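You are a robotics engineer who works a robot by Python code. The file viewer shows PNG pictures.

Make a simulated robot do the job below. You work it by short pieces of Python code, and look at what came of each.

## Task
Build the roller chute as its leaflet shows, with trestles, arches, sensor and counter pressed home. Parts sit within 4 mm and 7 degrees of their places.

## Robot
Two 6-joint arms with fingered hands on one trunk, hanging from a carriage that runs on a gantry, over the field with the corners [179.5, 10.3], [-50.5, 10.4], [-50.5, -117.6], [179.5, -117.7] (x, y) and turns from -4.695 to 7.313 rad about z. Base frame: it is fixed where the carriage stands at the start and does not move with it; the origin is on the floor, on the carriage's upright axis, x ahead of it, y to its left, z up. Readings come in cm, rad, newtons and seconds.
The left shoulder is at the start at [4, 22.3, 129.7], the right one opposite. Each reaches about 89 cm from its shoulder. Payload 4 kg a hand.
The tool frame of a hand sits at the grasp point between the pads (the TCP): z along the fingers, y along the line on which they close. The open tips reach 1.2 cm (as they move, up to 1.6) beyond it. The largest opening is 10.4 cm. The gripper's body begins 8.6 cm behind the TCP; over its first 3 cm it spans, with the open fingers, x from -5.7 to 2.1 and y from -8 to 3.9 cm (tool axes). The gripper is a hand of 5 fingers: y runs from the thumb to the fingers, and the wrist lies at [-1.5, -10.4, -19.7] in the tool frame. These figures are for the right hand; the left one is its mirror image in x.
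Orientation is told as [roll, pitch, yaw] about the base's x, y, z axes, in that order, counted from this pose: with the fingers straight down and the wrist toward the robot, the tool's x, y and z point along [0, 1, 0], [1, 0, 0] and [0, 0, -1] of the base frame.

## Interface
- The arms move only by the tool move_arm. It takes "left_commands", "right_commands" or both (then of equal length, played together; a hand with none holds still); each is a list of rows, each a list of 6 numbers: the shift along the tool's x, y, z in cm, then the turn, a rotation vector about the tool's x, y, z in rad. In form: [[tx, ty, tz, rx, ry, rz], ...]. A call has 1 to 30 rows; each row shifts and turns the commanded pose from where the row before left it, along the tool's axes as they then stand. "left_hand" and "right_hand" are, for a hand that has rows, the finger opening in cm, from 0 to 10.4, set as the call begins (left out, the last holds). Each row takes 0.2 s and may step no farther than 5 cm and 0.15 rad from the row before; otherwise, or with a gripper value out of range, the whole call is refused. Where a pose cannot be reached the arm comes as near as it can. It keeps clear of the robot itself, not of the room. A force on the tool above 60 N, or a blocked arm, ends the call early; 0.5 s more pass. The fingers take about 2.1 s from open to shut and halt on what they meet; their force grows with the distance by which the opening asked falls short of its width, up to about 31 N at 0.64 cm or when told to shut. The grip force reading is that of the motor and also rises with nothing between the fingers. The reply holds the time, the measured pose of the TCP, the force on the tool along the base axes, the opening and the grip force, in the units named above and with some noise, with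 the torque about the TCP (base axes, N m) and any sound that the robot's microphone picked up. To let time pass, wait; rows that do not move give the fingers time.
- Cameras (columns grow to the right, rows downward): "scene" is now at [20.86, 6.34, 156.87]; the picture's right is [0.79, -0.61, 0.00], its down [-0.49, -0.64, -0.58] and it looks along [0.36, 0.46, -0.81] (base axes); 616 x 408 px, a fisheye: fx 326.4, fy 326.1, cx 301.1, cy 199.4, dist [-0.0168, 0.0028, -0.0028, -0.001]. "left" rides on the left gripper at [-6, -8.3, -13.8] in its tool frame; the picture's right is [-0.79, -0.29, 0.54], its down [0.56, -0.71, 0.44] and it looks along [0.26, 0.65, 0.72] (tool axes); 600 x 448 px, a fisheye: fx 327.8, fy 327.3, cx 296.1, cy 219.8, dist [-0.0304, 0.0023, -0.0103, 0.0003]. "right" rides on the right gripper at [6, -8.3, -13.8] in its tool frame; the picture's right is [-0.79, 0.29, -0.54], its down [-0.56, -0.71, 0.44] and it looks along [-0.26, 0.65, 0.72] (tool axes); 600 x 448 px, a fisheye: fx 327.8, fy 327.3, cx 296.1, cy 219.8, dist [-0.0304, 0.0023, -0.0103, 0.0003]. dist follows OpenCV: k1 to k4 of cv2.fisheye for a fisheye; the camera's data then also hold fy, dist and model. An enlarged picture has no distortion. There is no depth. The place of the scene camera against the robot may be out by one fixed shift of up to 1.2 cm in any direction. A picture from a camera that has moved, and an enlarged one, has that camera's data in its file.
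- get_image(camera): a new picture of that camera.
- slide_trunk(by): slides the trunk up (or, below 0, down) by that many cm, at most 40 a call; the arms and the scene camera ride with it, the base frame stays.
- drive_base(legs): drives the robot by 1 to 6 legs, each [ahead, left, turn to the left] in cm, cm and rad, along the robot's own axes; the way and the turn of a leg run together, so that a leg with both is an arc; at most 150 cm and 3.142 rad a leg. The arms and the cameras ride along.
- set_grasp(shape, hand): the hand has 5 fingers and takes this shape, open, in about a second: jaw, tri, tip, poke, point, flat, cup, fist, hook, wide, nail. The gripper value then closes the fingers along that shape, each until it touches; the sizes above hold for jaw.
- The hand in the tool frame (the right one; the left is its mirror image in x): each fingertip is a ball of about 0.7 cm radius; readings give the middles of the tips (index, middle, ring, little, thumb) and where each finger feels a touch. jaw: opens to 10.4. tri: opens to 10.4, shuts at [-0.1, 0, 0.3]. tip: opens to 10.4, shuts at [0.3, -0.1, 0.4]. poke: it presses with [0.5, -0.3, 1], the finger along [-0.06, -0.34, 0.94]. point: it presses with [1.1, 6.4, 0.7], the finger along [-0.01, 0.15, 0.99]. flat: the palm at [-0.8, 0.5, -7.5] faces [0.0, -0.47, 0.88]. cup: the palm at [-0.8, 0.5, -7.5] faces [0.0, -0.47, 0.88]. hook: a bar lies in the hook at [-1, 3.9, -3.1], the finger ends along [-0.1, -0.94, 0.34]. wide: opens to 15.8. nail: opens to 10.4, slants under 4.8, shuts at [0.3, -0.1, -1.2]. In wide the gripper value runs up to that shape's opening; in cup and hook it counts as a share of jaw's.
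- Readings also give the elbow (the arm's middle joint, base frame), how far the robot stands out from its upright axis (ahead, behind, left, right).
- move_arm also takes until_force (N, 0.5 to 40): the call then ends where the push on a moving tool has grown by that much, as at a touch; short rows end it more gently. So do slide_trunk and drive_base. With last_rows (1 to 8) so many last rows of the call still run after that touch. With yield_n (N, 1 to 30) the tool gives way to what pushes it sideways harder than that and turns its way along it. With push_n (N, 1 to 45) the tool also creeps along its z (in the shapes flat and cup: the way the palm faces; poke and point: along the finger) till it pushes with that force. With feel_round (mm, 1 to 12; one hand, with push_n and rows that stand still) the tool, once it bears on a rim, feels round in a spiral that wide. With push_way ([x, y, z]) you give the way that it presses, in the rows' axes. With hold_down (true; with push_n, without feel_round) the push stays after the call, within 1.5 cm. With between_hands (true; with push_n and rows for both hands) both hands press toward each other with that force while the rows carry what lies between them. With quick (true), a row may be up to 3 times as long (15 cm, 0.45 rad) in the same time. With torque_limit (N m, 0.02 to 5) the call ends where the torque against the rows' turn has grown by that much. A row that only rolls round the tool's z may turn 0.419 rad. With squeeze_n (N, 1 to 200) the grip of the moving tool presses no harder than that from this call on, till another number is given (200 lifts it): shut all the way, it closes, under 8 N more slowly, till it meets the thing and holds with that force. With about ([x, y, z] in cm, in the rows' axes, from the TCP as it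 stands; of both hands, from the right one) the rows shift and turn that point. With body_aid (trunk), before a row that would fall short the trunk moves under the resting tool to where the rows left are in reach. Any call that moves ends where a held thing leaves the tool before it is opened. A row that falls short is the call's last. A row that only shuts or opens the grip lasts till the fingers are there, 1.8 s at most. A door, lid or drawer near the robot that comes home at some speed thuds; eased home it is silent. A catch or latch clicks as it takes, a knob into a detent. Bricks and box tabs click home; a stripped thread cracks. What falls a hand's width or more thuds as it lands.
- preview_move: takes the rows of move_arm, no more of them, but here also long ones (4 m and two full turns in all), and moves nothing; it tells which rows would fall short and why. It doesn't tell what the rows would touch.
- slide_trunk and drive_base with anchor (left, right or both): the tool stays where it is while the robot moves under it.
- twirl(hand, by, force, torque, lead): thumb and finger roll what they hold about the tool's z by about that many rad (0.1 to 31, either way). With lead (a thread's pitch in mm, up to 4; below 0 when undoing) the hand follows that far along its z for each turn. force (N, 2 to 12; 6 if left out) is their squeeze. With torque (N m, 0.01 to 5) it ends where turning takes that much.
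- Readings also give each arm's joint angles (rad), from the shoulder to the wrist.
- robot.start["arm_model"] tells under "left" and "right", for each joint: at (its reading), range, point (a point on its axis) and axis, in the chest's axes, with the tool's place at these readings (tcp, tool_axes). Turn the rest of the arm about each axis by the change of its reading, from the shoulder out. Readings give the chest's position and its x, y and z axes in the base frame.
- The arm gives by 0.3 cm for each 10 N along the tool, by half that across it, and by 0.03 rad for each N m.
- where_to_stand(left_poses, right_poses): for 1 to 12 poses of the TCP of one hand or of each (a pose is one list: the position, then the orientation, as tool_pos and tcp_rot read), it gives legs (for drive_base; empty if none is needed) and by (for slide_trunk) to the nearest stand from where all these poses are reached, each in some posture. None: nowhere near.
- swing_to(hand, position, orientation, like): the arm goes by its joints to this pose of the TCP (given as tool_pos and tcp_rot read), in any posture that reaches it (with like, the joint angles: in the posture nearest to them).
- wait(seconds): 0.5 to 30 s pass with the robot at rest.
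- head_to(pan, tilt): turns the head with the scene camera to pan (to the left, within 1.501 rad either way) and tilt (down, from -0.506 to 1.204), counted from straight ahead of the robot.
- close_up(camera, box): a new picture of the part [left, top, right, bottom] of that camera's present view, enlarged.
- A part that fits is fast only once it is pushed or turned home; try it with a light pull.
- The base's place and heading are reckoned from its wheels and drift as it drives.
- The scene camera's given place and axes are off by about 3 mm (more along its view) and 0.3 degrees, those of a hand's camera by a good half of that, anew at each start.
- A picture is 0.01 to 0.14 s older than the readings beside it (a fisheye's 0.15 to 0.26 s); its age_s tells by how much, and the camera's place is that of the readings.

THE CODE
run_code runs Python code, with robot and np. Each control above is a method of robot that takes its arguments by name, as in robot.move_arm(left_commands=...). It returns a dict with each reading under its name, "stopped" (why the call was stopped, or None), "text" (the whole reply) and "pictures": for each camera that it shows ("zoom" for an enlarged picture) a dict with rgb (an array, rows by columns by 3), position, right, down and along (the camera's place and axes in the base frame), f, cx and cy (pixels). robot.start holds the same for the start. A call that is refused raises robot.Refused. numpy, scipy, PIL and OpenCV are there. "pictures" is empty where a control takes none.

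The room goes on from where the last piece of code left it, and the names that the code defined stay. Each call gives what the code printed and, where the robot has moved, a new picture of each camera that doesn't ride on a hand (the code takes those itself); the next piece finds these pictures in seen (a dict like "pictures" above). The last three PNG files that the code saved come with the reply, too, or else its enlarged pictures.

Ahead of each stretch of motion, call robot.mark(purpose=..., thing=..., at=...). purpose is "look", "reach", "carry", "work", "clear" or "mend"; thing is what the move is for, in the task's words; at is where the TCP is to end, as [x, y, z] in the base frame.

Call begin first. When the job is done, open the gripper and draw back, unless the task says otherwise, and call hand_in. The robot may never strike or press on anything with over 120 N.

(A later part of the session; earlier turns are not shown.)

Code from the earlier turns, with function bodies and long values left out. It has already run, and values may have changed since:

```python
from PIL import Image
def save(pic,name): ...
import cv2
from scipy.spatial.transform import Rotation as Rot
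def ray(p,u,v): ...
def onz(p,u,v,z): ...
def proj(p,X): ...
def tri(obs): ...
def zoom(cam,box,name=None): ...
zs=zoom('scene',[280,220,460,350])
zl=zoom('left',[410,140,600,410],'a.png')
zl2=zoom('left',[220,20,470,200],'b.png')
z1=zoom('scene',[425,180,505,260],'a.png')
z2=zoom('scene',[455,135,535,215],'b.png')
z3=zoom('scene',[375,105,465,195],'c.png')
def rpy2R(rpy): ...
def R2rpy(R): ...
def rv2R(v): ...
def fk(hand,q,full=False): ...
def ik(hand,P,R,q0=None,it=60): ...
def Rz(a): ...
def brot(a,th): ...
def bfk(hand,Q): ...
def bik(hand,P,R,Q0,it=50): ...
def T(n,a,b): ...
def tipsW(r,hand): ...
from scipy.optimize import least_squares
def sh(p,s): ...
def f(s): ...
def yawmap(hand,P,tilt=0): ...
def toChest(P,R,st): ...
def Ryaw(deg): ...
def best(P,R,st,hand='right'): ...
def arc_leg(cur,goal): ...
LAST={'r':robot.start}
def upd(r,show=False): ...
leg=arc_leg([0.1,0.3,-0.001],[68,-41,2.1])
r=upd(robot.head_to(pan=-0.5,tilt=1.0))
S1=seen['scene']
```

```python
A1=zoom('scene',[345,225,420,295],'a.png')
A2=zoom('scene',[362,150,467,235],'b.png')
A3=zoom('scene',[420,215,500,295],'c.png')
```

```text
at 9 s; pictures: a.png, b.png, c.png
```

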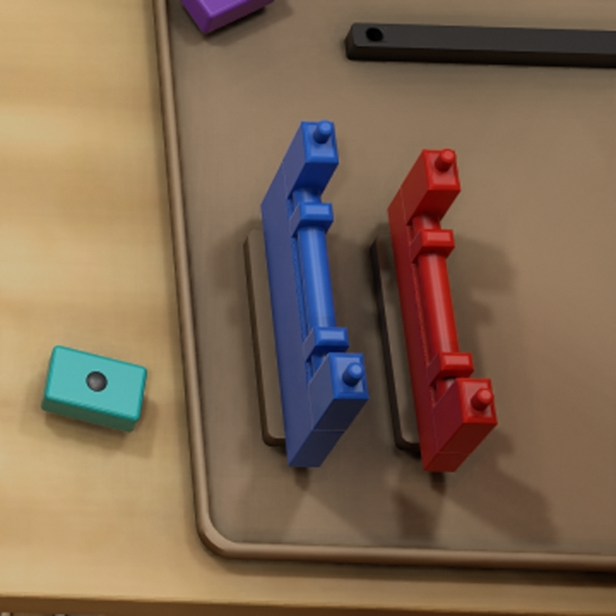

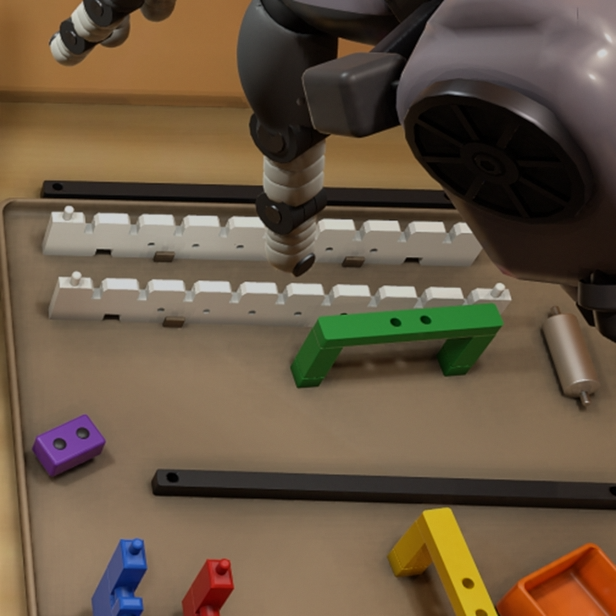

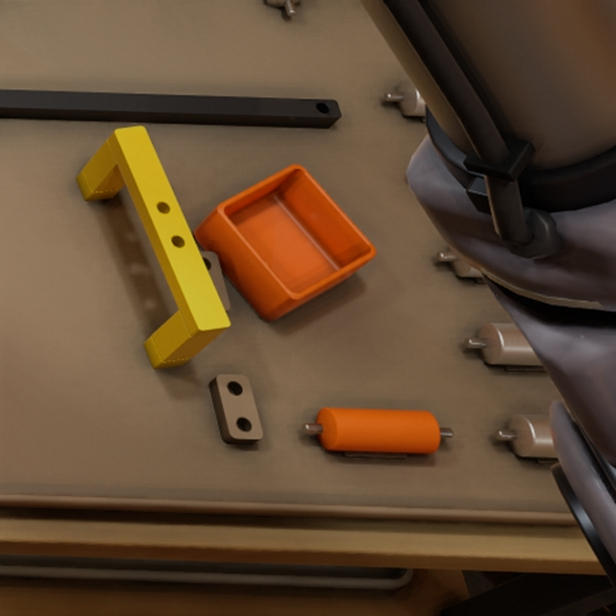

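```python
r=robot.get_image(camera='right');H1=r['pictures']['right'];save(H1,'a.png');print({k:v for k,v in H1.items() if k!='rgb'})
A4=zoom('scene',[202,200,338,285],'b.png')
```

```text
{'position': array([ 75.97,   9.72, 132.63]), 'right': array([0.53, 0.65, 0.54]), 'down': array([ 0.84, -0.33, -0.43]), 'along': array([-0.1 ,  0.69, -0.72]), 'f': 327.8, 'cx': 296.1, 'cy': 219.8, 'fy': 327.3, 'dist': array([-0.03,  0.  , -0.01,  0.  ]), 'model': 'fisheye', 'age_s': 0.219}
at 9 s; pictures: a.png, b.png
```

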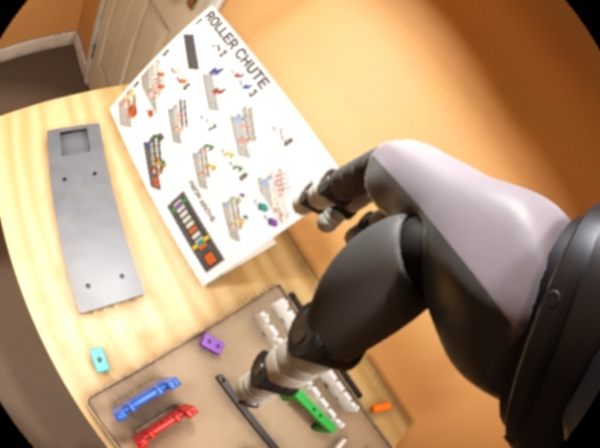

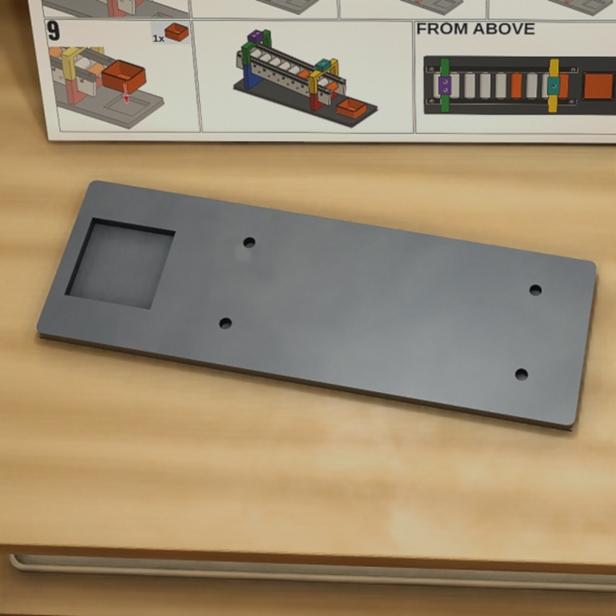

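```python
B1=zoom('right',[45,150,145,315],'a.png')
B2=zoom('right',[85,335,230,448],'b.png')
B3=zoom('scene',[362,95,452,185],'c.png')
for p in (B1,B2,B3,A1):print({k:v for k,v in p.items() if k!='rgb'})
```

```text
{'position': array([ 75.97,   9.72, 132.63]), 'right': array([0.53, 0.65, 0.54]), 'down': array([ 0.84, -0.33, -0.43]), 'along': array([-0.1 ,  0.69, -0.72]), 'f': 884.1, 'cx': 981.6, 'cy': 250.2, 'age_s': 0.219}
{'position': array([ 75.97,   9.72, 132.63]), 'right': array([0.53, 0.65, 0.54]), 'down': array([ 0.84, -0.33, -0.43]), 'along': array([-0.1 ,  0.69, -0.72]), 'f': 742.4, 'cx': 759.0, 'cy': -250.2, 'age_s': 0.219}
{'position': array([ 60.04, -19.98, 166.46]), 'right': array([1.  , 0.03, 0.  ]), 'down': array([ 0.03, -0.84, -0.54]), 'along': array([-0.02,  0.54, -0.84]), 'f': 1853.2, 'cx': -350.4, 'cy': 683.7, 'age_s': 0.179}
{'position': array([ 60.04, -19.98, 166.46]), 'right': array([1.  , 0.03, 0.  ]), 'down': array([ 0.03, -0.84, -0.54]), 'along': array([-0.02,  0.54, -0.84]), 'f': 2297.9, 'cx': -302.0, 'cy': -148.0, 'age_s': 0.179}
at 9 s; pictures: a.png, b.png, c.png
```

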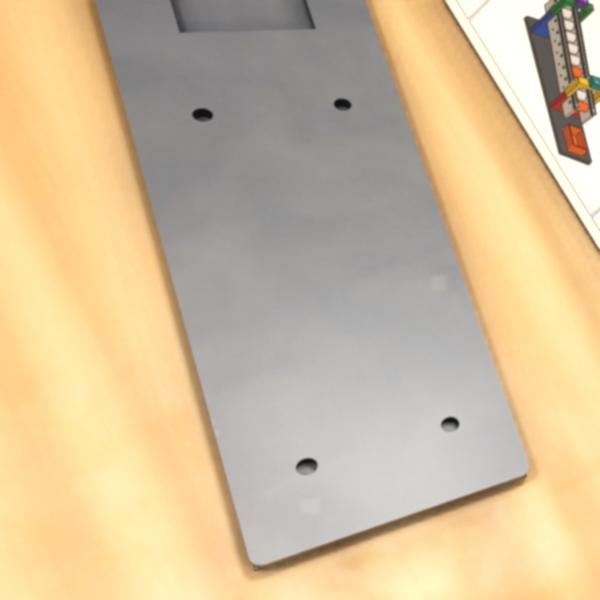

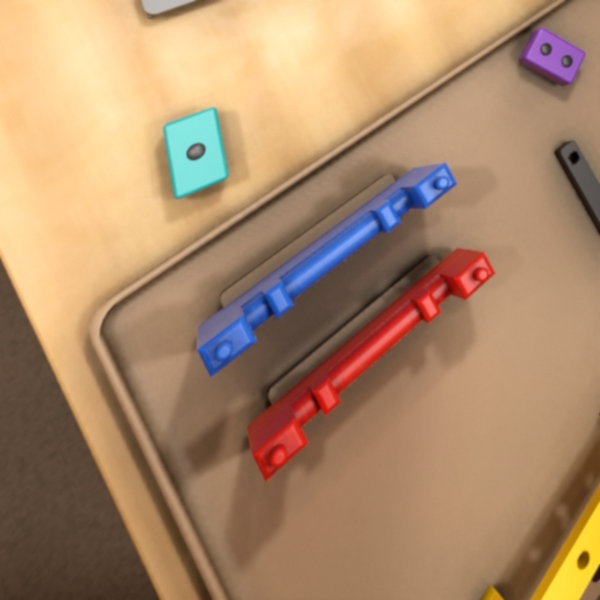

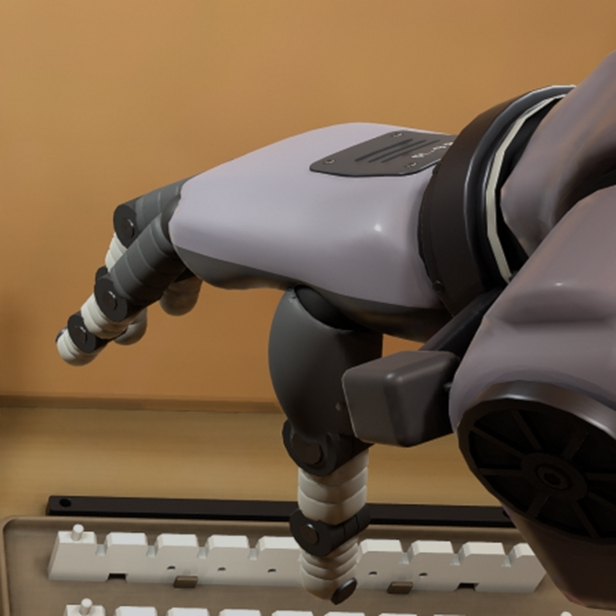

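```python
import time
# ---- bundle adjustment over all pictures
VIEWS={}  # name -> dict(cam, stand, base)
OBS=[]    # (view, pic, point, u, v, sigma_px)
def meta(p): return {k:(np.array(v) if isinstance(v,(list,np.ndarray)) else v) for k,v in p.items() if k!='rgb'}
def view(name,cam,stand,base): VIEWS[name]=dict(cam=cam,stand=stand,base=np.array(base,float))
def ob(vn,p,pts,sig=1.5):
    for n,(u,v) in pts.items(): OBS.append((vn,meta(p),n,u,v,sig))
CAL={'scene':np.zeros(9),'left':np.zeros(6),'right':np.zeros(6)}
STAND={};VERR={};PTS={}
def corr(p,cam,base,cal=None,st=None,ve=None):
    c=CAL[cam] if cal is None else cal
    A=np.array([p['right'],p['down'],p['along']]).T
    U,_,Vt=np.linalg.svd(A);A=U@Vt
    o=np.array(p['position'])+A@c[:3];A=A@rv2R(c[3:6])
    if cam=='scene': o=o+Rz(base[2])@c[6:9]
    if ve is not None: o=o+ve[:3];A=rv2R(ve[3:])@A
    if st is not None:
        b=np.array([base[0],base[1],0]);Q=Rz(st[2]);o=b+Q@(o-b)+np.array([st[0],st[1],0]);A=Q@A
    q=dict(p);q['position']=o;q['right'],q['down'],q['along']=A.T;return q
CONS=[]
def BA(fix=('s1',),verbose=True):
    stands=sorted({v['stand'] for v in VIEWS.values()}-set(fix));vs=sorted({o[0] for o in OBS});pts=sorted({o[2] for o in OBS}-set(FIXP))
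    for n in pts:
        if n not in PTS: PTS[n]=tri([(o[1],o[3],o[4]) for o in OBS if o[2]==n])[0]
    x0=np.concatenate([CAL['scene'],CAL['left'],CAL['right']]+[STAND.get(s,np.zeros(3)) for s in stands]+[VERR.get(v,np.zeros(6)) for v in vs]+[PTS[n] for n in pts])
    def unpack(x):
        cal={'scene':x[:9],'left':x[9:15],'right':x[15:21]};i=21
        S={s:x[i+3*k:i+3*k+3] for k,s in enumerate(stands)};i+=3*len(stands)
        V={s:x[i+6*k:i+6*k+6] for k,s in enumerate(vs)};i+=6*len(vs)
        P={s:x[i+3*k:i+3*k+3] for k,s in enumerate(pts)};P.update(FIXP);return cal,S,V,P
    def res(x):
        cal,S,V,P=unpack(x);out=[];cache={}
        for vn,p,n,u,v,sg in OBS:
            w=VIEWS[vn];key=(vn,tuple(p['position']),tuple(p['along']))
            if key not in cache: cache[key]=corr(p,w['cam'],w['base'],cal[w['cam']],S.get(w['stand']),V[vn])
            q=dict(p);q.update({k:cache[key][k] for k in('position','right','down','along')})
            out.append((proj(q,P[n])-[u,v])/sg)
        out.append(cal['scene']/[.2,.2,.35,.004,.004,.004,.6,.6,.6])
        for h in('left','right'): out.append(cal[h]/[.11,.11,.18,.0022,.0022,.0022])
        for s in S.values(): out.append(s/[.7,.7,.01])
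        for k,v in V.items(): out.append(v/([.03]*3+[.0008]*3))
        for c in CONS: out.append(np.atleast_1d(c(P)))
        return np.concatenate(out)
    sol=least_squares(res,x0,x_scale='jac',loss='soft_l1',max_nfev=25);cal,S,V,P=unpack(sol.x)
    CAL.update(cal);STAND.update(S);VERR.update(V);PTS.update(P)
    if verbose:
        with np.printoptions(precision=4):print(CAL,STAND)
        rr=sol.fun[:2*len(OBS)].reshape(-1,2);print('rms',np.sqrt((rr**2).mean()))
        for o,e in zip(OBS,rr):
            if np.linalg.norm(e)>2:print('  big',o[0],o[2],e)
        for n in pts:print(n,PTS[n])
FIXP={}
view('S0','scene','s0',[0.1,0.3,0]);view('L0','left','s0',[0.1,0.3,0]);view('S1','scene','s1',[68.05,-41.59,2.104]);view('H1','right','s1',[68.05,-41.59,2.104])
ob('S0',zs,dict(hBf=(363,168),hBn=(408.5,224.5),hRf=(175,272.5),hRn=(216.5,338),teal=(532,183)),1)
ob('S0',z1,dict(pBf=(205,202),pBn=(392,344),pRf=(254,172),pRn=(434,308),teal=(168,489),bar1a=(60,138),yh1=(397,59),yh2=(432,77)),1.5)
ob('S0',z3,dict(bar1a=(367,586),gh1=(422,323),gh2=(439,306),r1a=(67,396),r2a=(137,453),r2b=(446,246),bar2b=(296,199)),1.5)
ob('S0',z2,dict(bar1b=(131,235)),1.5)
ob('L0',zl2,dict(hBf=(475,517),hBn=(557,478),teal=(509.5,362),bar1a=(292,407),pBf=(362,314),pBn=(459,237),pRf=(338,308),pRn=(428,238)),1.2)
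ob('L0',zl,dict(hRf=(276.5,171),hRn=(324.5,156)),1)
ob('S1',A4,dict(hBf=(535.5,290),hBn=(521.5,374.5),hRf=(249.5,242.5),hRn=(225.5,323.5)),1)
ob('S1',A1,dict(pBf=(324,129),pBn=(353,372),pRf=(447,157),pRn=(484,396),teal=(97,380),bar1a=(374,35)),1.5)
ob('S1',A2,dict(gh1=(395,322),gh2=(425.5,320),r1a=(68,210),r2a=(76,275),r2b=(500,287)),1.5)
ob('S1',A3,dict(yh1=(163.5,207),yh2=(178,241),bar1b=(322,107)),1.5)
ob('S1',B3,dict(r1a=(78,528)),1.5)
ob('H1',B1,dict(hBf=(450,424),hBn=(306.5,466),hRf=(342.5,104),hRn=(202.5,114.5)),1)
ob('H1',B2,dict(pBf=(441,183),pBn=(223,351),pRf=(482,274),pRn=(276,457),teal=(196,151),bar1a=(574,157),yh1=(583,560)),1.5)
OBS[:]=[o for o in OBS if o[2]!='bar2b']
CONS[:]=[lambda P:np.array([P['hBf'][2]-P['hBn'][2],P['hBf'][2]-P['hRn'][2],P['hRf'][2]-P['hBn'][2],P['bar1a'][2]-P['bar1b'][2]])/0.02]
BA()
```

```text
{'scene': array([-0.0482,  0.0662,  0.0264, -0.0036, -0.0033,  0.0026, -0.0071, -0.2796, -0.5488]), 'left': array([-0.0316, -0.0013,  0.0269,  0.0006, -0.0009,  0.0002]), 'right': array([-0.0006,  0.0131, -0.0367,  0.0004, -0.0006, -0.0002])} {'s0': array([ 0.1196,  0.3414, -0.0021])}
rms 2.828226328282015
  big S0 yh1 [2.4  0.29]
  big L0 pBf [-2.33  0.39]
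  big S1 yh1 [0.02 2.01]
  big H1 yh1 [ 14.08 -27.03]
bar1a [86.41 25.89 81.35]
bar1b [111.87  25.78  81.35]
gh1 [99.45 34.3  85.57]
gh2 [101.3   34.56  85.5 ]
hBf [64.09 20.34 81.08]
hBn [63.19 14.38 81.08]
hRf [44.75 23.24 81.08]
hRn [43.85 17.28 81.08]
pBf [81.59 17.56 89.41]
pBn [81.56  8.35 89.48]
pRf [86.67 17.61 87.31]
pRn [86.63  8.35 87.33]
r1a [81.43 43.01 84.3 ]
r2a [81.42 38.01 84.26]
r2b [106.78  37.75  84.47]
teal [73.92 10.4  82.08]
yh1 [100.    17.57  85.56]
yh2 [100.42  16.01  85.39]
at 9 s; pictures: none, as the robot has not moved
```

```python
OBS[:]=[(o if not(o[0]=='H1' and o[2]=='yh1') else (o[0],o[1],'yh2')+o[3:]) for o in OBS]
BA()
def C(p,vn):
    w=VIEWS[vn];q=corr(p,w['cam'],w['base'],None,STAND.get(w['stand']),VERR.get(vn));return q
def crop(p,box,name,scale=None,grid=True,draw=None):
    l,t,r_,b=box;s=scale or int(max(1,900//max(r_-l,b-t)))
    im=cv2.resize(p['rgb'][t:b,l:r_],None,fx=s,fy=s,interpolation=cv2.INTER_CUBIC).copy()
    f=lambda uv:(int(round((uv[0]-l+0.5)*s-0.5)),int(round((uv[1]-t+0.5)*s-0.5)))
    if grid:
        stp=20 if max(r_-l,b-t)<=320 else 50
        for u in range((l//stp+1)*stp,r_,stp):
            x=f((u,0))[0];cv2.line(im,(x,0),(x,8),(255,255,0),1);cv2.putText(im,str(u),(x-12,20),0,0.35,(255,255,0),1)
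        for v in range((t//stp+1)*stp,b,stp):
            y=f((0,v))[1];cv2.line(im,(0,y),(8,y),(255,255,0),1);cv2.putText(im,str(v),(10,y+4),0,0.35,(255,255,0),1)
    if draw:
        for poly,col in draw:
            pts=[f(proj(p,X)) for X in poly]
            if len(pts)==1: cv2.drawMarker(im,pts[0],col,cv2.MARKER_CROSS,9,1)
            for a,b_ in zip(pts[:-1],pts[1:]):cv2.line(im,a,b_,col,1,cv2.LINE_AA)
    Image.fromarray(im).save(name);return s
def frame(pos,yaw=0,R=None):
    M=np.eye(4);M[:3,:3]=Rz(yaw) if R is None else R;M[:3,3]=pos;return M
def ap(M,X): X=np.array(X,float);return X@M[:3,:3].T+M[:3,3]
def boxw(M,lo,hi,col=(0,255,0)):
    (a,b,c),(d,e,f_)=lo,hi
    L=[[(a,b,z),(d,b,z),(d,e,z),(a,e,z),(a,b,z)] for z in(c,f_)]+[[(x,y,c),(x,y,f_)] for x in(a,d) for y in(b,e)]
    return [(ap(M,l),col) for l in L]
def circ(M,c,r,axis=2,col=(0,255,0)):
    t=np.linspace(0,2*np.pi,25);P=np.zeros((25,3));i,j=[k for k in range(3) if k!=axis];P[:,i]=r*np.cos(t);P[:,j]=r*np.sin(t)
    return [(ap(M,P+np.array(c)),col)]
def onplane(p,u,v,P0,n):
    d=ray(p,u,v);o=np.array(p['position']);n=np.array(n,float);return o+d*((np.array(P0)-o)@n)/(d@n)
z1c=C(z1,'S0');A1c=C(A1,'S1')
print(crop(z1c,(100,150,460,470),'a.png',scale=3))
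print(crop(A1c,(230,100,520,490),'b.png',scale=3))
```

```text
{'scene': array([-0.0457,  0.0732,  0.0148, -0.0036, -0.0037,  0.0017,  0.0001, -0.2965, -0.5532]), 'left': array([-0.0353, -0.002 ,  0.0182,  0.0006, -0.0009,  0.0001]), 'right': array([-0.0012,  0.0151, -0.0247,  0.0003, -0.0008,  0.0002])} {'s0': array([ 0.1269,  0.3064, -0.0016])}
rms 0.40869111469623154
  big L0 pBf [-2.32  0.35]
bar1a [86.4  25.92 81.36]
bar1b [111.87  25.84  81.36]
gh1 [99.43 34.36 85.56]
gh2 [101.29  34.62  85.5 ]
hBf [64.09 20.33 81.09]
hBn [63.19 14.38 81.09]
hRf [44.75 23.23 81.09]
hRn [43.85 17.27 81.09]
pBf [81.58 17.57 89.44]
pBn [81.56  8.36 89.51]
pRf [86.65 17.62 87.33]
pRn [86.62  8.37 87.36]
r1a [81.4  43.04 84.29]
r2a [81.4  38.04 84.26]
r2b [106.77  37.82  84.46]
teal [73.92 10.41 82.11]
yh1 [100.07  17.8   85.44]
yh2 [100.43  16.06  85.4 ]
3
3
at 9 s; pictures: a.png, b.png
```

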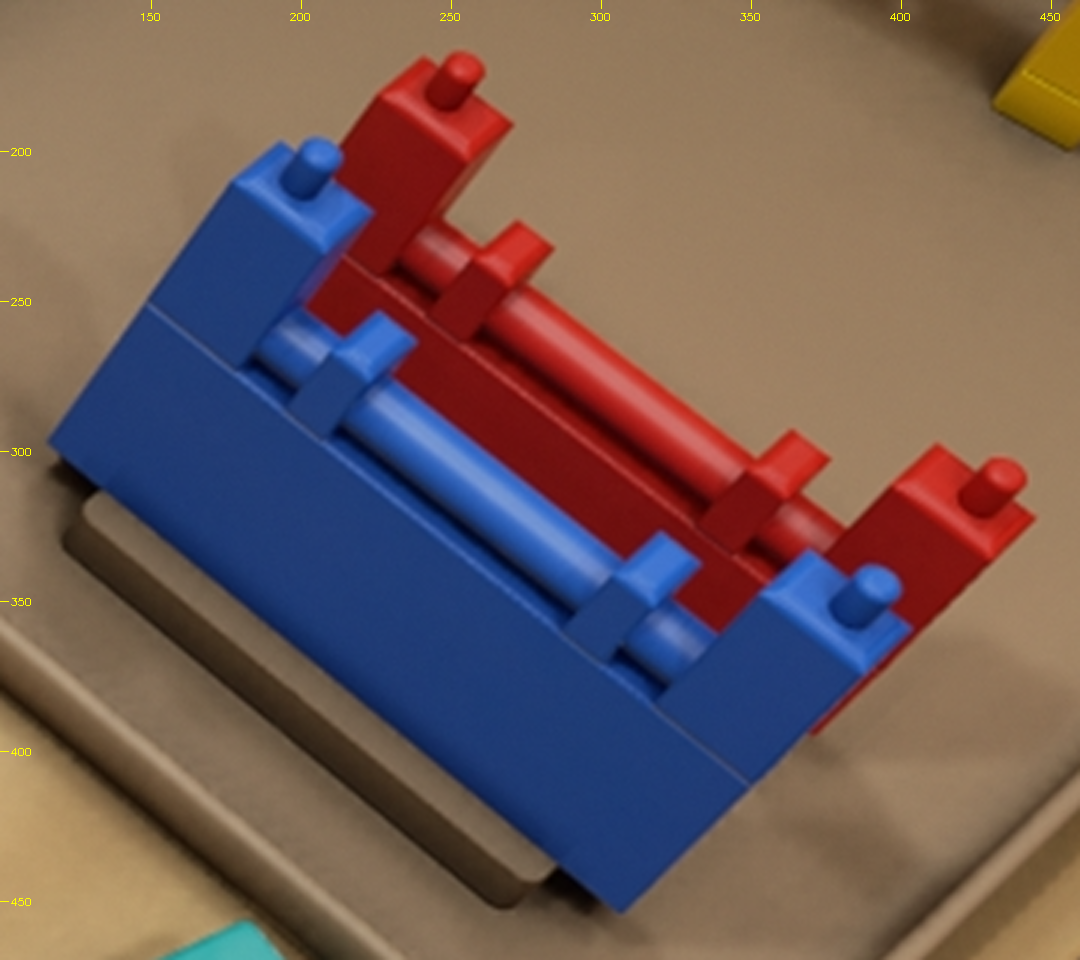

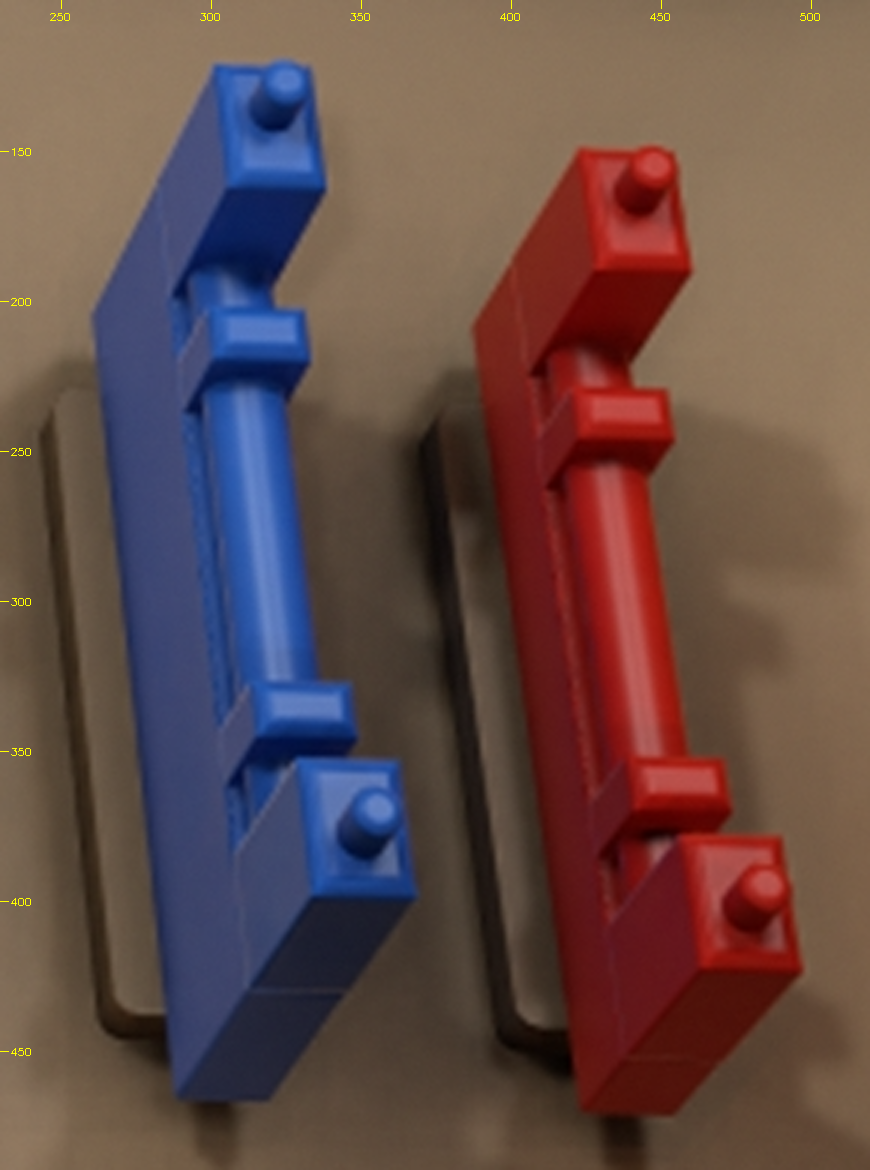

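```python
def cp(box,s): return lambda X,Y:(box[0]+(X+0.5)/s-0.5,box[1]+(Y+0.5)/s-0.5)
c1=cp((100,150),3);c2=cp((230,100),3)
print('top of near post corners',[onz(A1c,*c2(*q),88.8) for q in[(297,758),(399,760),(417,897),(312,897)]])
for n,q in dict(botfar=(47,441),botnear=(622,913),bodyfar=(148,302),bodynear=(750,786),postout=(862,675),postin=(762,595),postinbase=(657,705),finb1=(608,662),finb2=(562,628),fint1=(650,600),fint2=(612,573),farpostin=(325,252),farpostbase=(240,370),ffin1=(288,408),ffin2=(328,438)).items():
    print(n,onplane(z1c,*c1(*q),[81.57-0.6,0,0],[1,0,0]))
for n,q in dict(botfar=(92,318),botnear=(177,1100),bodynear=(245,992),postout=(312,897)).items(): print('blue',n,onplane(A1c,*c2(*q),[81.57-0.6,0,0],[1,0,0]))
for n,q in dict(botfar=(472,328),botnear=(582,1112),bodynear=(627,1060),postout=(700,968),fin=(640,822)).items(): print('red',n,onplane(A1c,*c2(*q),[86.63-0.6,0,0],[1,0,0]))
A5=C(zoom('scene',[365,160,425,210]),'S1');A6=C(zoom('scene',[410,160,470,215]),'S1')
crop(A5,(0,130,616,480),'a.png',scale=2);crop(A6,(0,130,616,520),'b.png',scale=2)
z3c=C(z3,'S0');crop(z3c,(20,170,480,530),'c.png',scale=2)
```

```text
top of near post corners [array([80.97,  9.26, 88.8 ]), array([82.15,  9.28, 88.8 ]), array([82.16,  7.64, 88.8 ]), array([80.95,  7.6 , 88.8 ])]
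botfar [80.97 18.26 81.21]
botnear [80.97  7.7  81.21]
bodyfar [80.97 18.24 85.32]
bodynear [80.97  7.7  85.27]
postout [80.97  7.7  88.56]
postin [80.97  9.3  88.59]
postinbase [80.97  9.3  85.39]
finb1 [80.97 10.16 85.45]
finb2 [80.97 10.92 85.41]
fint1 [80.97 10.31 87.07]
fint2 [80.97 10.92 87.02]
farpostin [80.97 16.64 88.63]
farpostbase [80.97 16.6  85.42]
ffin1 [80.97 15.73 85.43]
ffin2 [80.97 15.03 85.46]
blue botfar [80.97 18.11 81.3 ]
blue botnear [80.97  7.58 81.4 ]
blue bodynear [80.97  7.66 85.26]
blue postout [80.97  7.62 88.74]
red botfar [86.03 18.21 81.11]
red botnear [86.03  7.66 81.18]
red bodynear [86.03  7.64 83.27]
red postout [86.03  7.7  86.51]
red fin [86.03  9.99 85.08]
at 9 s; pictures: a.png, b.png, c.png
```

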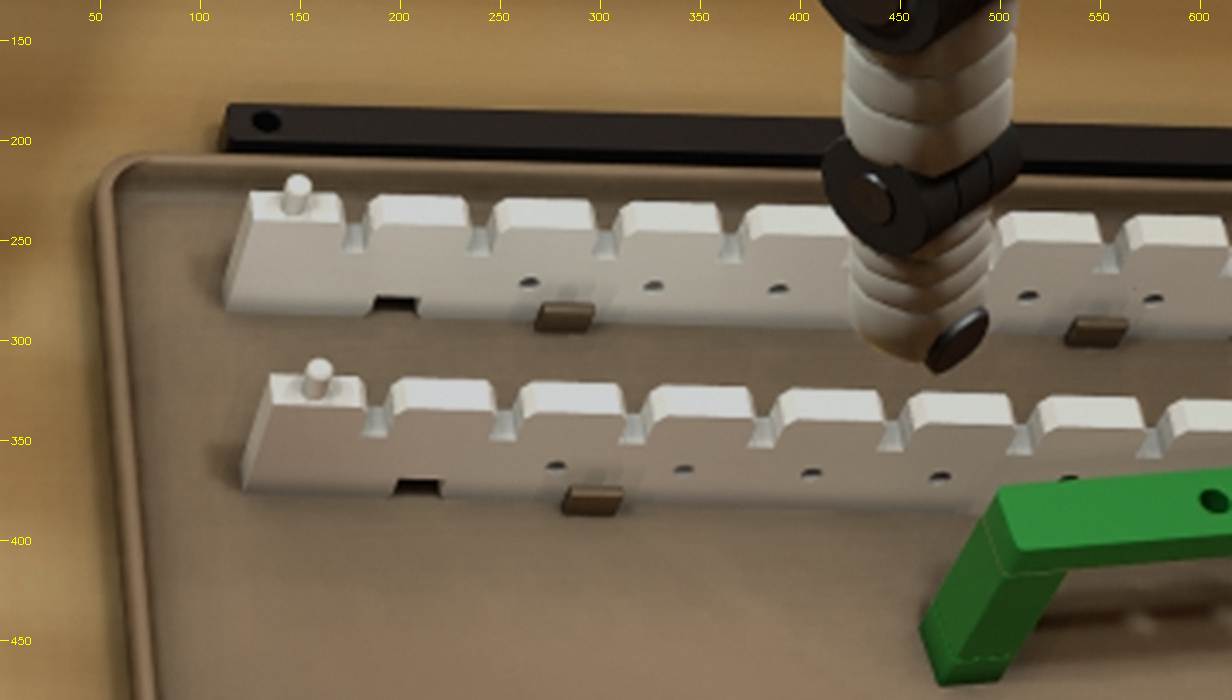

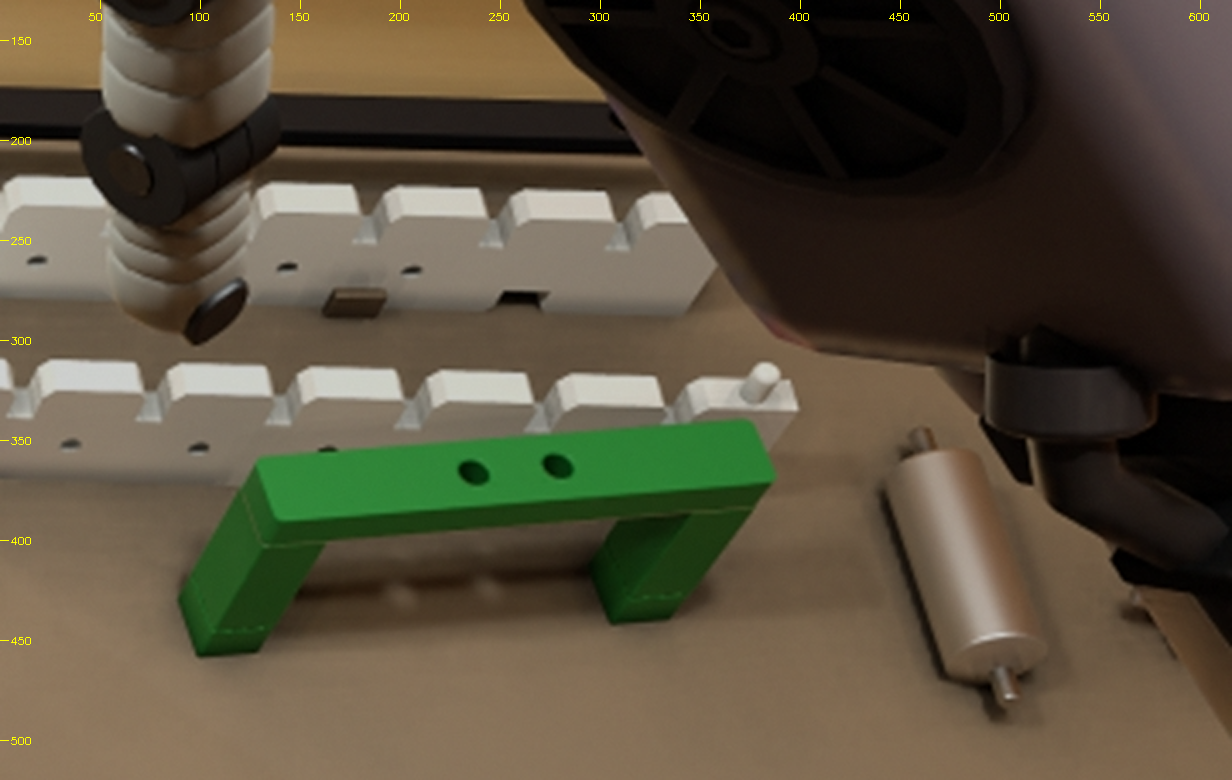

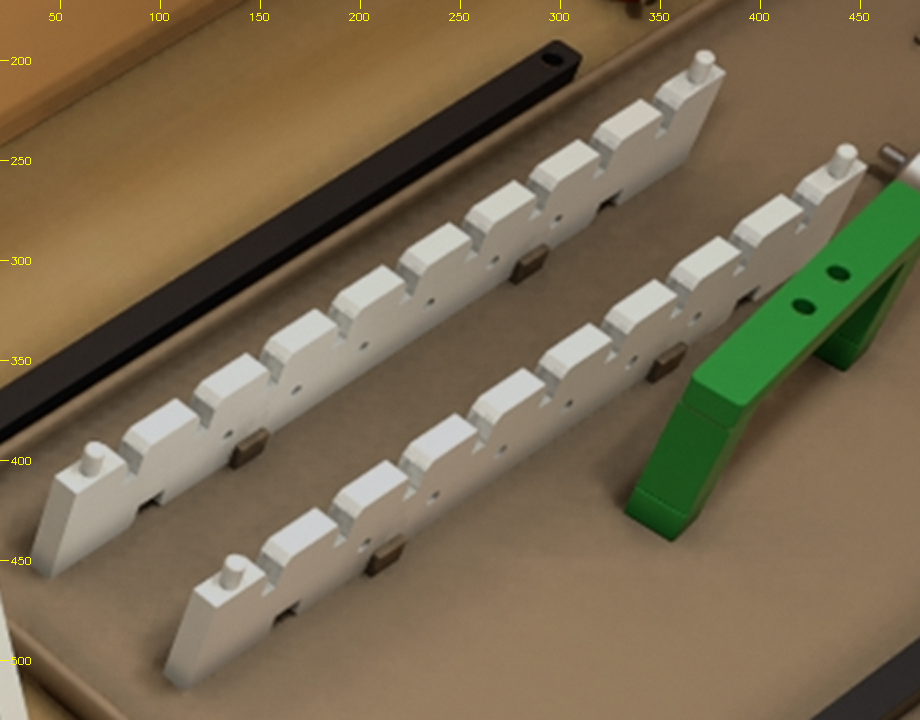

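```python
ca=cp((0,130),2);cc=cp((20,170),2)
def pl(p,c,pts,P0,n):
    for k,q in pts.items():print(' ',k,onplane(p,*c(*q),P0,n))
print('far rail A5');pl(A5,ca,dict(botL=(226,310),topL=(249,220),n1L=(343,252),n1R=(363,252),n2L=(468,254),n2R=(489,255),botnL=(372,312),botnR=(419,316),botnTL=(377,296),botnTR=(417,297),chL=(340,222),chR=(373,223),hold=(565,315)),[0,42.65,0],[0,1,0])
print('far rail A6');pl(A6,ca,dict(botR=(688,313),n9L=(605,249),n9R=(627,250),n8L=(479,246),n8R=(501,247),botnL=(495,308),botnR=(543,310)),[0,42.5,0],[0,1,0])
print('near rail A6');pl(A6,ca,dict(topR=(798,411)),[0,37.45,0],[0,1,0])
print('far rail S0');pl(z3c,cc,dict(botL=(53,576),topL=(77,492),topR=(725,72),botR=(690,158),bn1=(150,502),bn2=(609,203)),[0,42.6,0],[0,1,0])
print('thickness',onz(A5,*ca(250,192),83.6),onz(A5,*ca(249,220),83.6))
print('green');pl(A6,ca,dict(a=(256,457),b=(274,521),c=(773,483),d=(751,420)),[0,0,85.5],[0,0,1])
print('green foot');pl(A6,ca,dict(a=(178,601),b=(199,656),c=(260,652),d=(611,622),e=(672,618)),[0,0,80.4],[0,0,1])
print('roller');pl(A6,ca,dict(a=(920,432),b=(1009,698),c=(996,657),l=(945,660),r=(1047,650)),[0,0,81.3],[0,0,1])
A3c=C(A3,'S1');I=lambda X,Y:(X,Y)
print('orange');pl(A3c,I,dict(a=(305,428),b=(453,433),c=(324,429),d=(436,433),t=(380,409),bo=(380,455)),[0,0,81.3],[0,0,1])
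print('bar');pl(A3c,I,dict(a=(337,99),b=(340,116),c=(0,90),d=(0,107)),[0,0,81.3],[0,0,1])
A4c=C(A4,'S1')
print('plate');pl(A4c,I,dict(a=(92,180),b=(37,333),c=(577,427),d=(597,262),p1=(94,218),p2=(176,231.5),p3=(151,309),p4=(65,294)),[0,0,81.09],[0,0,1])
```

```text
far rail A5
  botL [80.52 42.65 80.11]
  topL [80.43 42.65 83.53]
  n1L [82.73 42.65 82.43]
  n1R [83.18 42.65 82.45]
  n2L [85.53 42.65 82.47]
  n2R [86.   42.65 82.45]
  botnL [83.84 42.65 80.17]
  botnR [84.94 42.65 80.06]
  botnTL [83.83 42.65 80.8 ]
  botnTR [84.74 42.65 80.8 ]
  chL [82.45 42.65 83.54]
  chR [83.18 42.65 83.53]
  hold [88.23 42.65 80.24]
far rail A6
  botR [107.78  42.5   80.24]
  n9L [105.02  42.5   82.59]
  n9R [105.51  42.5   82.57]
  n8L [102.23  42.5   82.58]
  n8R [102.72  42.5   82.56]
  botnL [103.42  42.5   80.25]
  botnR [104.52  42.5   80.22]
near rail A6
  topR [107.65  37.45  83.69]
far rail S0
  botL [80.55 42.6  80.24]
  topL [80.44 42.6  83.75]
  topR [107.66  42.6   83.58]
  botR [107.99  42.6   80.01]
  bn1 [84.22 42.6  80.76]
  bn2 [103.97  42.6   80.51]
thickness [80.5  43.39 83.6 ] [80.41 42.6  83.6 ]
green
  a [95.01 34.66 85.5 ]
  b [95.11 33.07 85.5 ]
  c [105.66  34.34  85.5 ]
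  d [105.57  35.93  85.5 ]
green foot
  a [94.87 34.27 80.4 ]
  b [95.09 32.88 80.4 ]
  c [96.43 33.02 80.4 ]
  d [104.19  34.02  80.4 ]
  e [105.53  34.17  80.4 ]
roller
  a [111.59  38.63  81.3 ]
  b [111.78  31.8   81.3 ]
  c [111.76  32.83  81.3 ]
  l [110.66  32.72  81.3 ]
  r [112.9   33.04  81.3 ]
orange
  a [106.39   8.31  81.3 ]
  b [113.43   8.29  81.3 ]
  c [107.29   8.29  81.3 ]
  d [112.62   8.27  81.3 ]
  t [110.27   9.37  81.3 ]
  bo [109.62   7.11  81.3 ]
bar
  a [112.83  26.42  81.3 ]
  b [112.71  25.39  81.3 ]
  c [94.87 26.4  81.3 ]
  d [94.69 25.37 81.3 ]
plate
  a [33.25 27.75 81.09]
  b [31.63 16.23 81.09]
  c [66.69 11.   81.09]
  d [68.19 22.52 81.09]
  p1 [33.9  24.78 81.09]
  p2 [39.65 23.92 81.09]
  p3 [38.81 18.16 81.09]
  p4 [32.95 19.06 81.09]
at 9 s; pictures: none, as the robot has not moved
```

```python
from scipy.spatial.transform import Slerp
def pose(r=None,hand='right'):
    r=r or LAST['r'];return np.array(r[hand+'_tool_pos'],float),rpy2R(r[hand+'_tcp_rot'])
def path_pts(P0,way,rad=4.0):
    W=[np.array(P0,float)]+[np.array(w,float) for w in way];out=[W[0]]
    for i in range(1,len(W)-1):
        a,b,c=W[i-1],W[i],W[i+1];la=np.linalg.norm(a-b);lc=np.linalg.norm(c-b)
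        ra=min(rad,la*(0.5 if i>1 else 0.6));rc=min(rad,lc*(0.5 if i<len(W)-2 else 0.6))
        s=b+(a-b)/max(la,1e-9)*ra;e=b+(c-b)/max(lc,1e-9)*rc
        for t in np.linspace(0,1,12):out.append((1-t)**2*s+2*t*(1-t)*b+t*t*e)
    out.append(W[-1]);return np.array(out)
def plan(way,R1=None,step=3.5,rstep=0.13,rad=4.0,rot_span=(0,1),start=None,nmin=1,ease=True):
    P0,Ra=start or pose();R1=Ra if R1 is None else R1
    pts=path_pts(P0,way,rad);s=np.r_[0,np.cumsum(np.linalg.norm(np.diff(pts,axis=0),axis=1))];L=s[-1]
    rv=Rot.from_matrix(Ra.T@R1).as_rotvec();ang=np.linalg.norm(rv)
    n=max(nmin,int(np.ceil(L/step)),int(np.ceil(ang/rstep)),1)
    while True:
        w=np.ones(n)
        if ease and n>=4: w[0]=0.5;w[-1]=0.35;w[-2]=0.75
        u=np.cumsum(w)/w.sum()
        Ps=np.array([np.interp(u*L,s,pts[:,k]) for k in range(3)]).T if L>1e-9 else np.tile(P0,(n,1))
        g=np.clip((u-rot_span[0])/(rot_span[1]-rot_span[0]),0,1)
        Rs=[Ra@rv2R(rv*x) for x in g];rows=[];p,R=P0,Ra
        for p2,R2 in zip(Ps,Rs):
            rows.append([float(x) for x in np.r_[R.T@(p2-p),Rot.from_matrix(R.T@R2).as_rotvec()]]);p,R=p2,R2
        A=np.array(rows)
        if np.linalg.norm(A[:,:3],axis=1).max()<=step+1e-6 and np.linalg.norm(A[:,3:],axis=1).max()<=rstep+1e-6:break
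        n+=1
    return rows,Ps,Rs
def chk(Ps,Rs,r=None):
    r=r or LAST['r'];c=np.array(r['chest position']);Rc=np.array(r['chest axes']).T;q=np.array(r['right_joint angles']);worst=9;we=0;dq=0
    for p,R in zip(Ps,Rs):
        q2,e,mg=ik('right',Rc.T@(p-c),Rc.T@R,q);dq=max(dq,np.abs(q2-q).max());q=q2;worst=min(worst,mg);we=max(we,e)
    return dict(margin=round(worst,2),err=round(we,2),dq=round(dq,2),q=q)
def brief(r):
    print('t',r['t'],'pos',np.array(r['right_tool_pos']),'rpy',np.round(np.degrees(r['right_tcp_rot']),2),'F',r['right_contact_force'],'T',r['right_torque'],'w',r['right_width'],'grip',r['right_finger_force'],'stop',r['stopped'])
    std=('t:','left_','right_tool','right_tcp','right_contact','right_torque','right_width','right_finger_force','right_shape','right_fingertips','right_joint','right_elbow','trunk travel','robot x','stands out','chest','head pan')
    for l in r['text'].split('\n'):
        if not l.startswith(std):print('   |',l)
def go(way,R1=None,hand=None,extra=0,kw={},**pk):
    rows,Ps,Rs=plan(way,R1,**pk);c=chk(Ps,Rs)
    if c['err']>0.3: print('IK problem',c);raise Exception('ik')
    rows=rows+[[0]*6]*extra
    for i in range(0,len(rows),30):
        a=dict(right_commands=rows[i:i+30]);a.update(kw)
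        if hand is not None:a['right_hand']=hand
        r=upd(robot.move_arm(**a))
        if r['stopped']:break
    brief(r);return r
r=robot.get_image(camera='right');print(r.keys())
rows,Ps,Rs=plan([[81.6,13,104],[81.6,12.9,92.5]],Ryaw(180),rot_span=(0,0.85));print(len(rows),chk(Ps,Rs))
print(robot.preview_move(right_commands=rows)['text'])
```

```text
dict_keys(['stopped', 'text', 'taken', 'pictures'])
11 {'margin': np.float64(0.0), 'err': np.float64(8.34), 'dq': np.float64(1.24), 'q': array([-1.15,  2.22,  0.  ,  1.84,  1.21,  0.4 , -0.  ])}
right hand would fall short: row 4, 5 (row 4: the arm can't take that pose from this posture; short by 0.6 cm and 0.017 rad; another posture of the arm reaches the last pose; with body_aid the robot looks for a place from which the rows are in reach)
right fingertips at the last pose, as now bent (base frame): [[75.8, 11.9, 92.2], [75.7, 14.0, 92.1], [75.7, 16.1, 92.5], [76.1, 18.5, 94.3], [87.5, 13.0, 92.3]]
at 9 s; pictures: scene
```

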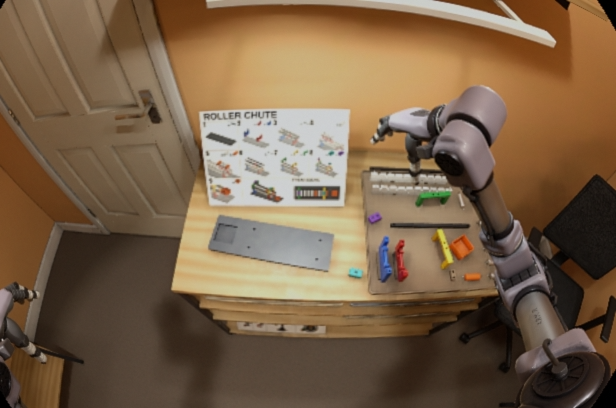

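```python
for span in [(0.2,1),(0.35,1),(0.45,1)]:
    rows,Ps,Rs=plan([[79,17,100],[81.6,12.9,92.5]],Ryaw(180),rot_span=span,rad=8);print(len(rows),chk(Ps,Rs))
rows,Ps,Rs=plan([[79,17,100],[81.6,12.9,92.5]],Ryaw(180),rot_span=(0.3,1),rad=8)
print(robot.preview_move(right_commands=rows)['text'])
```

```text
12 {'margin': np.float64(0.28), 'err': np.float64(0.01), 'dq': np.float64(0.19), 'q': array([-0.12,  0.8 ,  0.  ,  1.83,  1.3 , -1.22, -0.93])}
14 {'margin': np.float64(0.28), 'err': np.float64(0.01), 'dq': np.float64(0.19), 'q': array([-0.12,  0.8 ,  0.  ,  1.83,  1.3 , -1.22, -0.93])}
16 {'margin': np.float64(0.28), 'err': np.float64(0.01), 'dq': np.float64(0.19), 'q': array([-0.12,  0.8 ,  0.  ,  1.83,  1.3 , -1.22, -0.93])}
every row is in reach
right fingertips at the last pose, as now bent (base frame): [[75.8, 11.9, 92.2], [75.7, 14.0, 92.1], [75.7, 16.1, 92.5], [76.1, 18.5, 94.3], [87.5, 13.0, 92.3]]
at 9 s; pictures: scene
```

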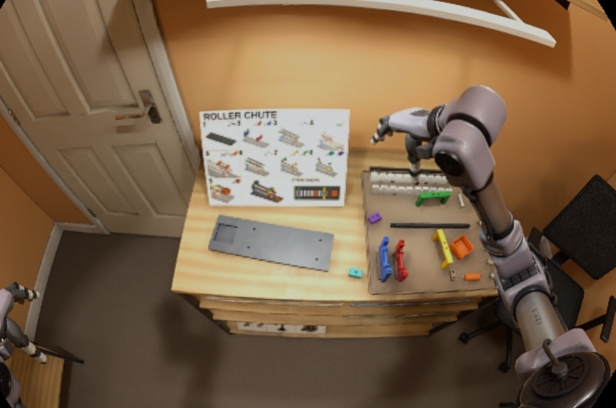

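```python
robot.mark(purpose='reach',thing='blue trestle',at=[81.6,12.9,84.8])
r=upd(robot.set_grasp(shape='tri',hand='right'));print(r['right_fingertips'])
r=go([[79,17,100],[81.6,12.9,92.0]],Ryaw(180),hand=3.4,rot_span=(0.2,1),rad=8)
print(r['right_fingertips'],r['chest position'],r['robot x, y, heading'])
H2=robot.get_image(camera='right')['pictures']['right'];save(H2,'a.png')
```

```text
[[1.09, 5.83, 0.32], [-1.07, 5.93, 0.46], [-2.59, -0.67, -5.01], [-4.22, -1.02, -5.55], [-0.01, -5.96, 0.25]]
t 12.8 pos [81.43 13.02 91.9 ] rpy [  -0.17   -0.34 -179.97] F [-0.2, 0.2, -0.1] T [-0.01, 0.01, -0.01] w 3.38 grip 0.0 stop None
   | right joints allow a turn about the tool's z of: [3.142, -0.873]
[[0.77, 2.5, 0.36], [-0.97, 2.49, 0.34], [-2.62, -0.74, -5.49], [-4.21, -0.99, -6.09], [0.07, -2.45, 0.31]] [68.31, -41.39, 139.71] [68.05, -41.59, 2.104]
at 13 s; pictures: scene, a.png
```

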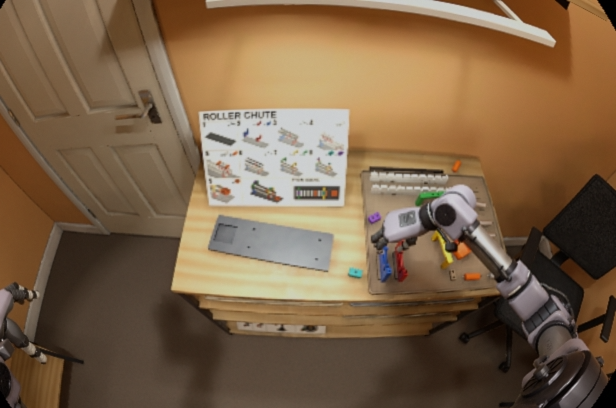

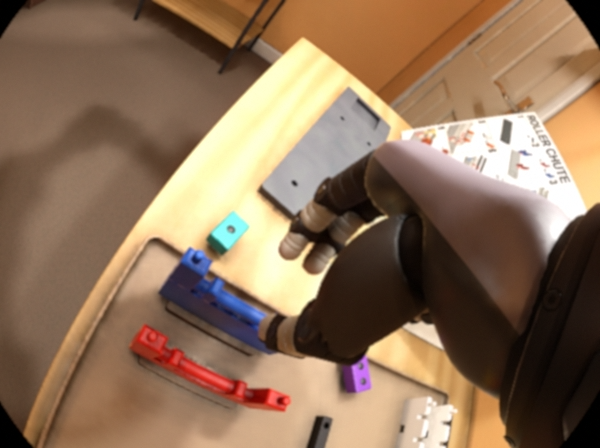

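```python
view('H2','right','s1',[68.05,-41.59,2.104]);view('S2','scene','s1',[68.05,-41.59,2.104])
B4=zoom('right',[125,205,305,420]);B5=zoom('right',[255,85,395,225]);A7=zoom('scene',[360,205,440,290])
marks=[([PTS[n]],(0,255,0)) for n in PTS]
crop(C(B4,'H2'),(0,0,600,600),'a.png',scale=2,draw=marks);crop(C(B5,'H2'),(0,0,600,600),'b.png',scale=1,draw=marks)
tw=tipsW(LAST['r'],'right');A7c=C(A7,'S2')
def ballw(p,c,r=0.7,col=(0,255,0)):
    d=c-p['position'];d/=np.linalg.norm(d);a=np.cross(d,p['right']);a/=np.linalg.norm(a);b=np.cross(d,a)
    return [(np.array([c+r*(np.cos(t)*a+np.sin(t)*b) for t in np.linspace(0,2*np.pi,25)]),col)]
crop(A7c,(0,0,616,616),'c.png',scale=1,draw=sum([ballw(A7c,t) for t in tw],[]))
```

```text
at 13 s; pictures: a.png, b.png, c.png
```

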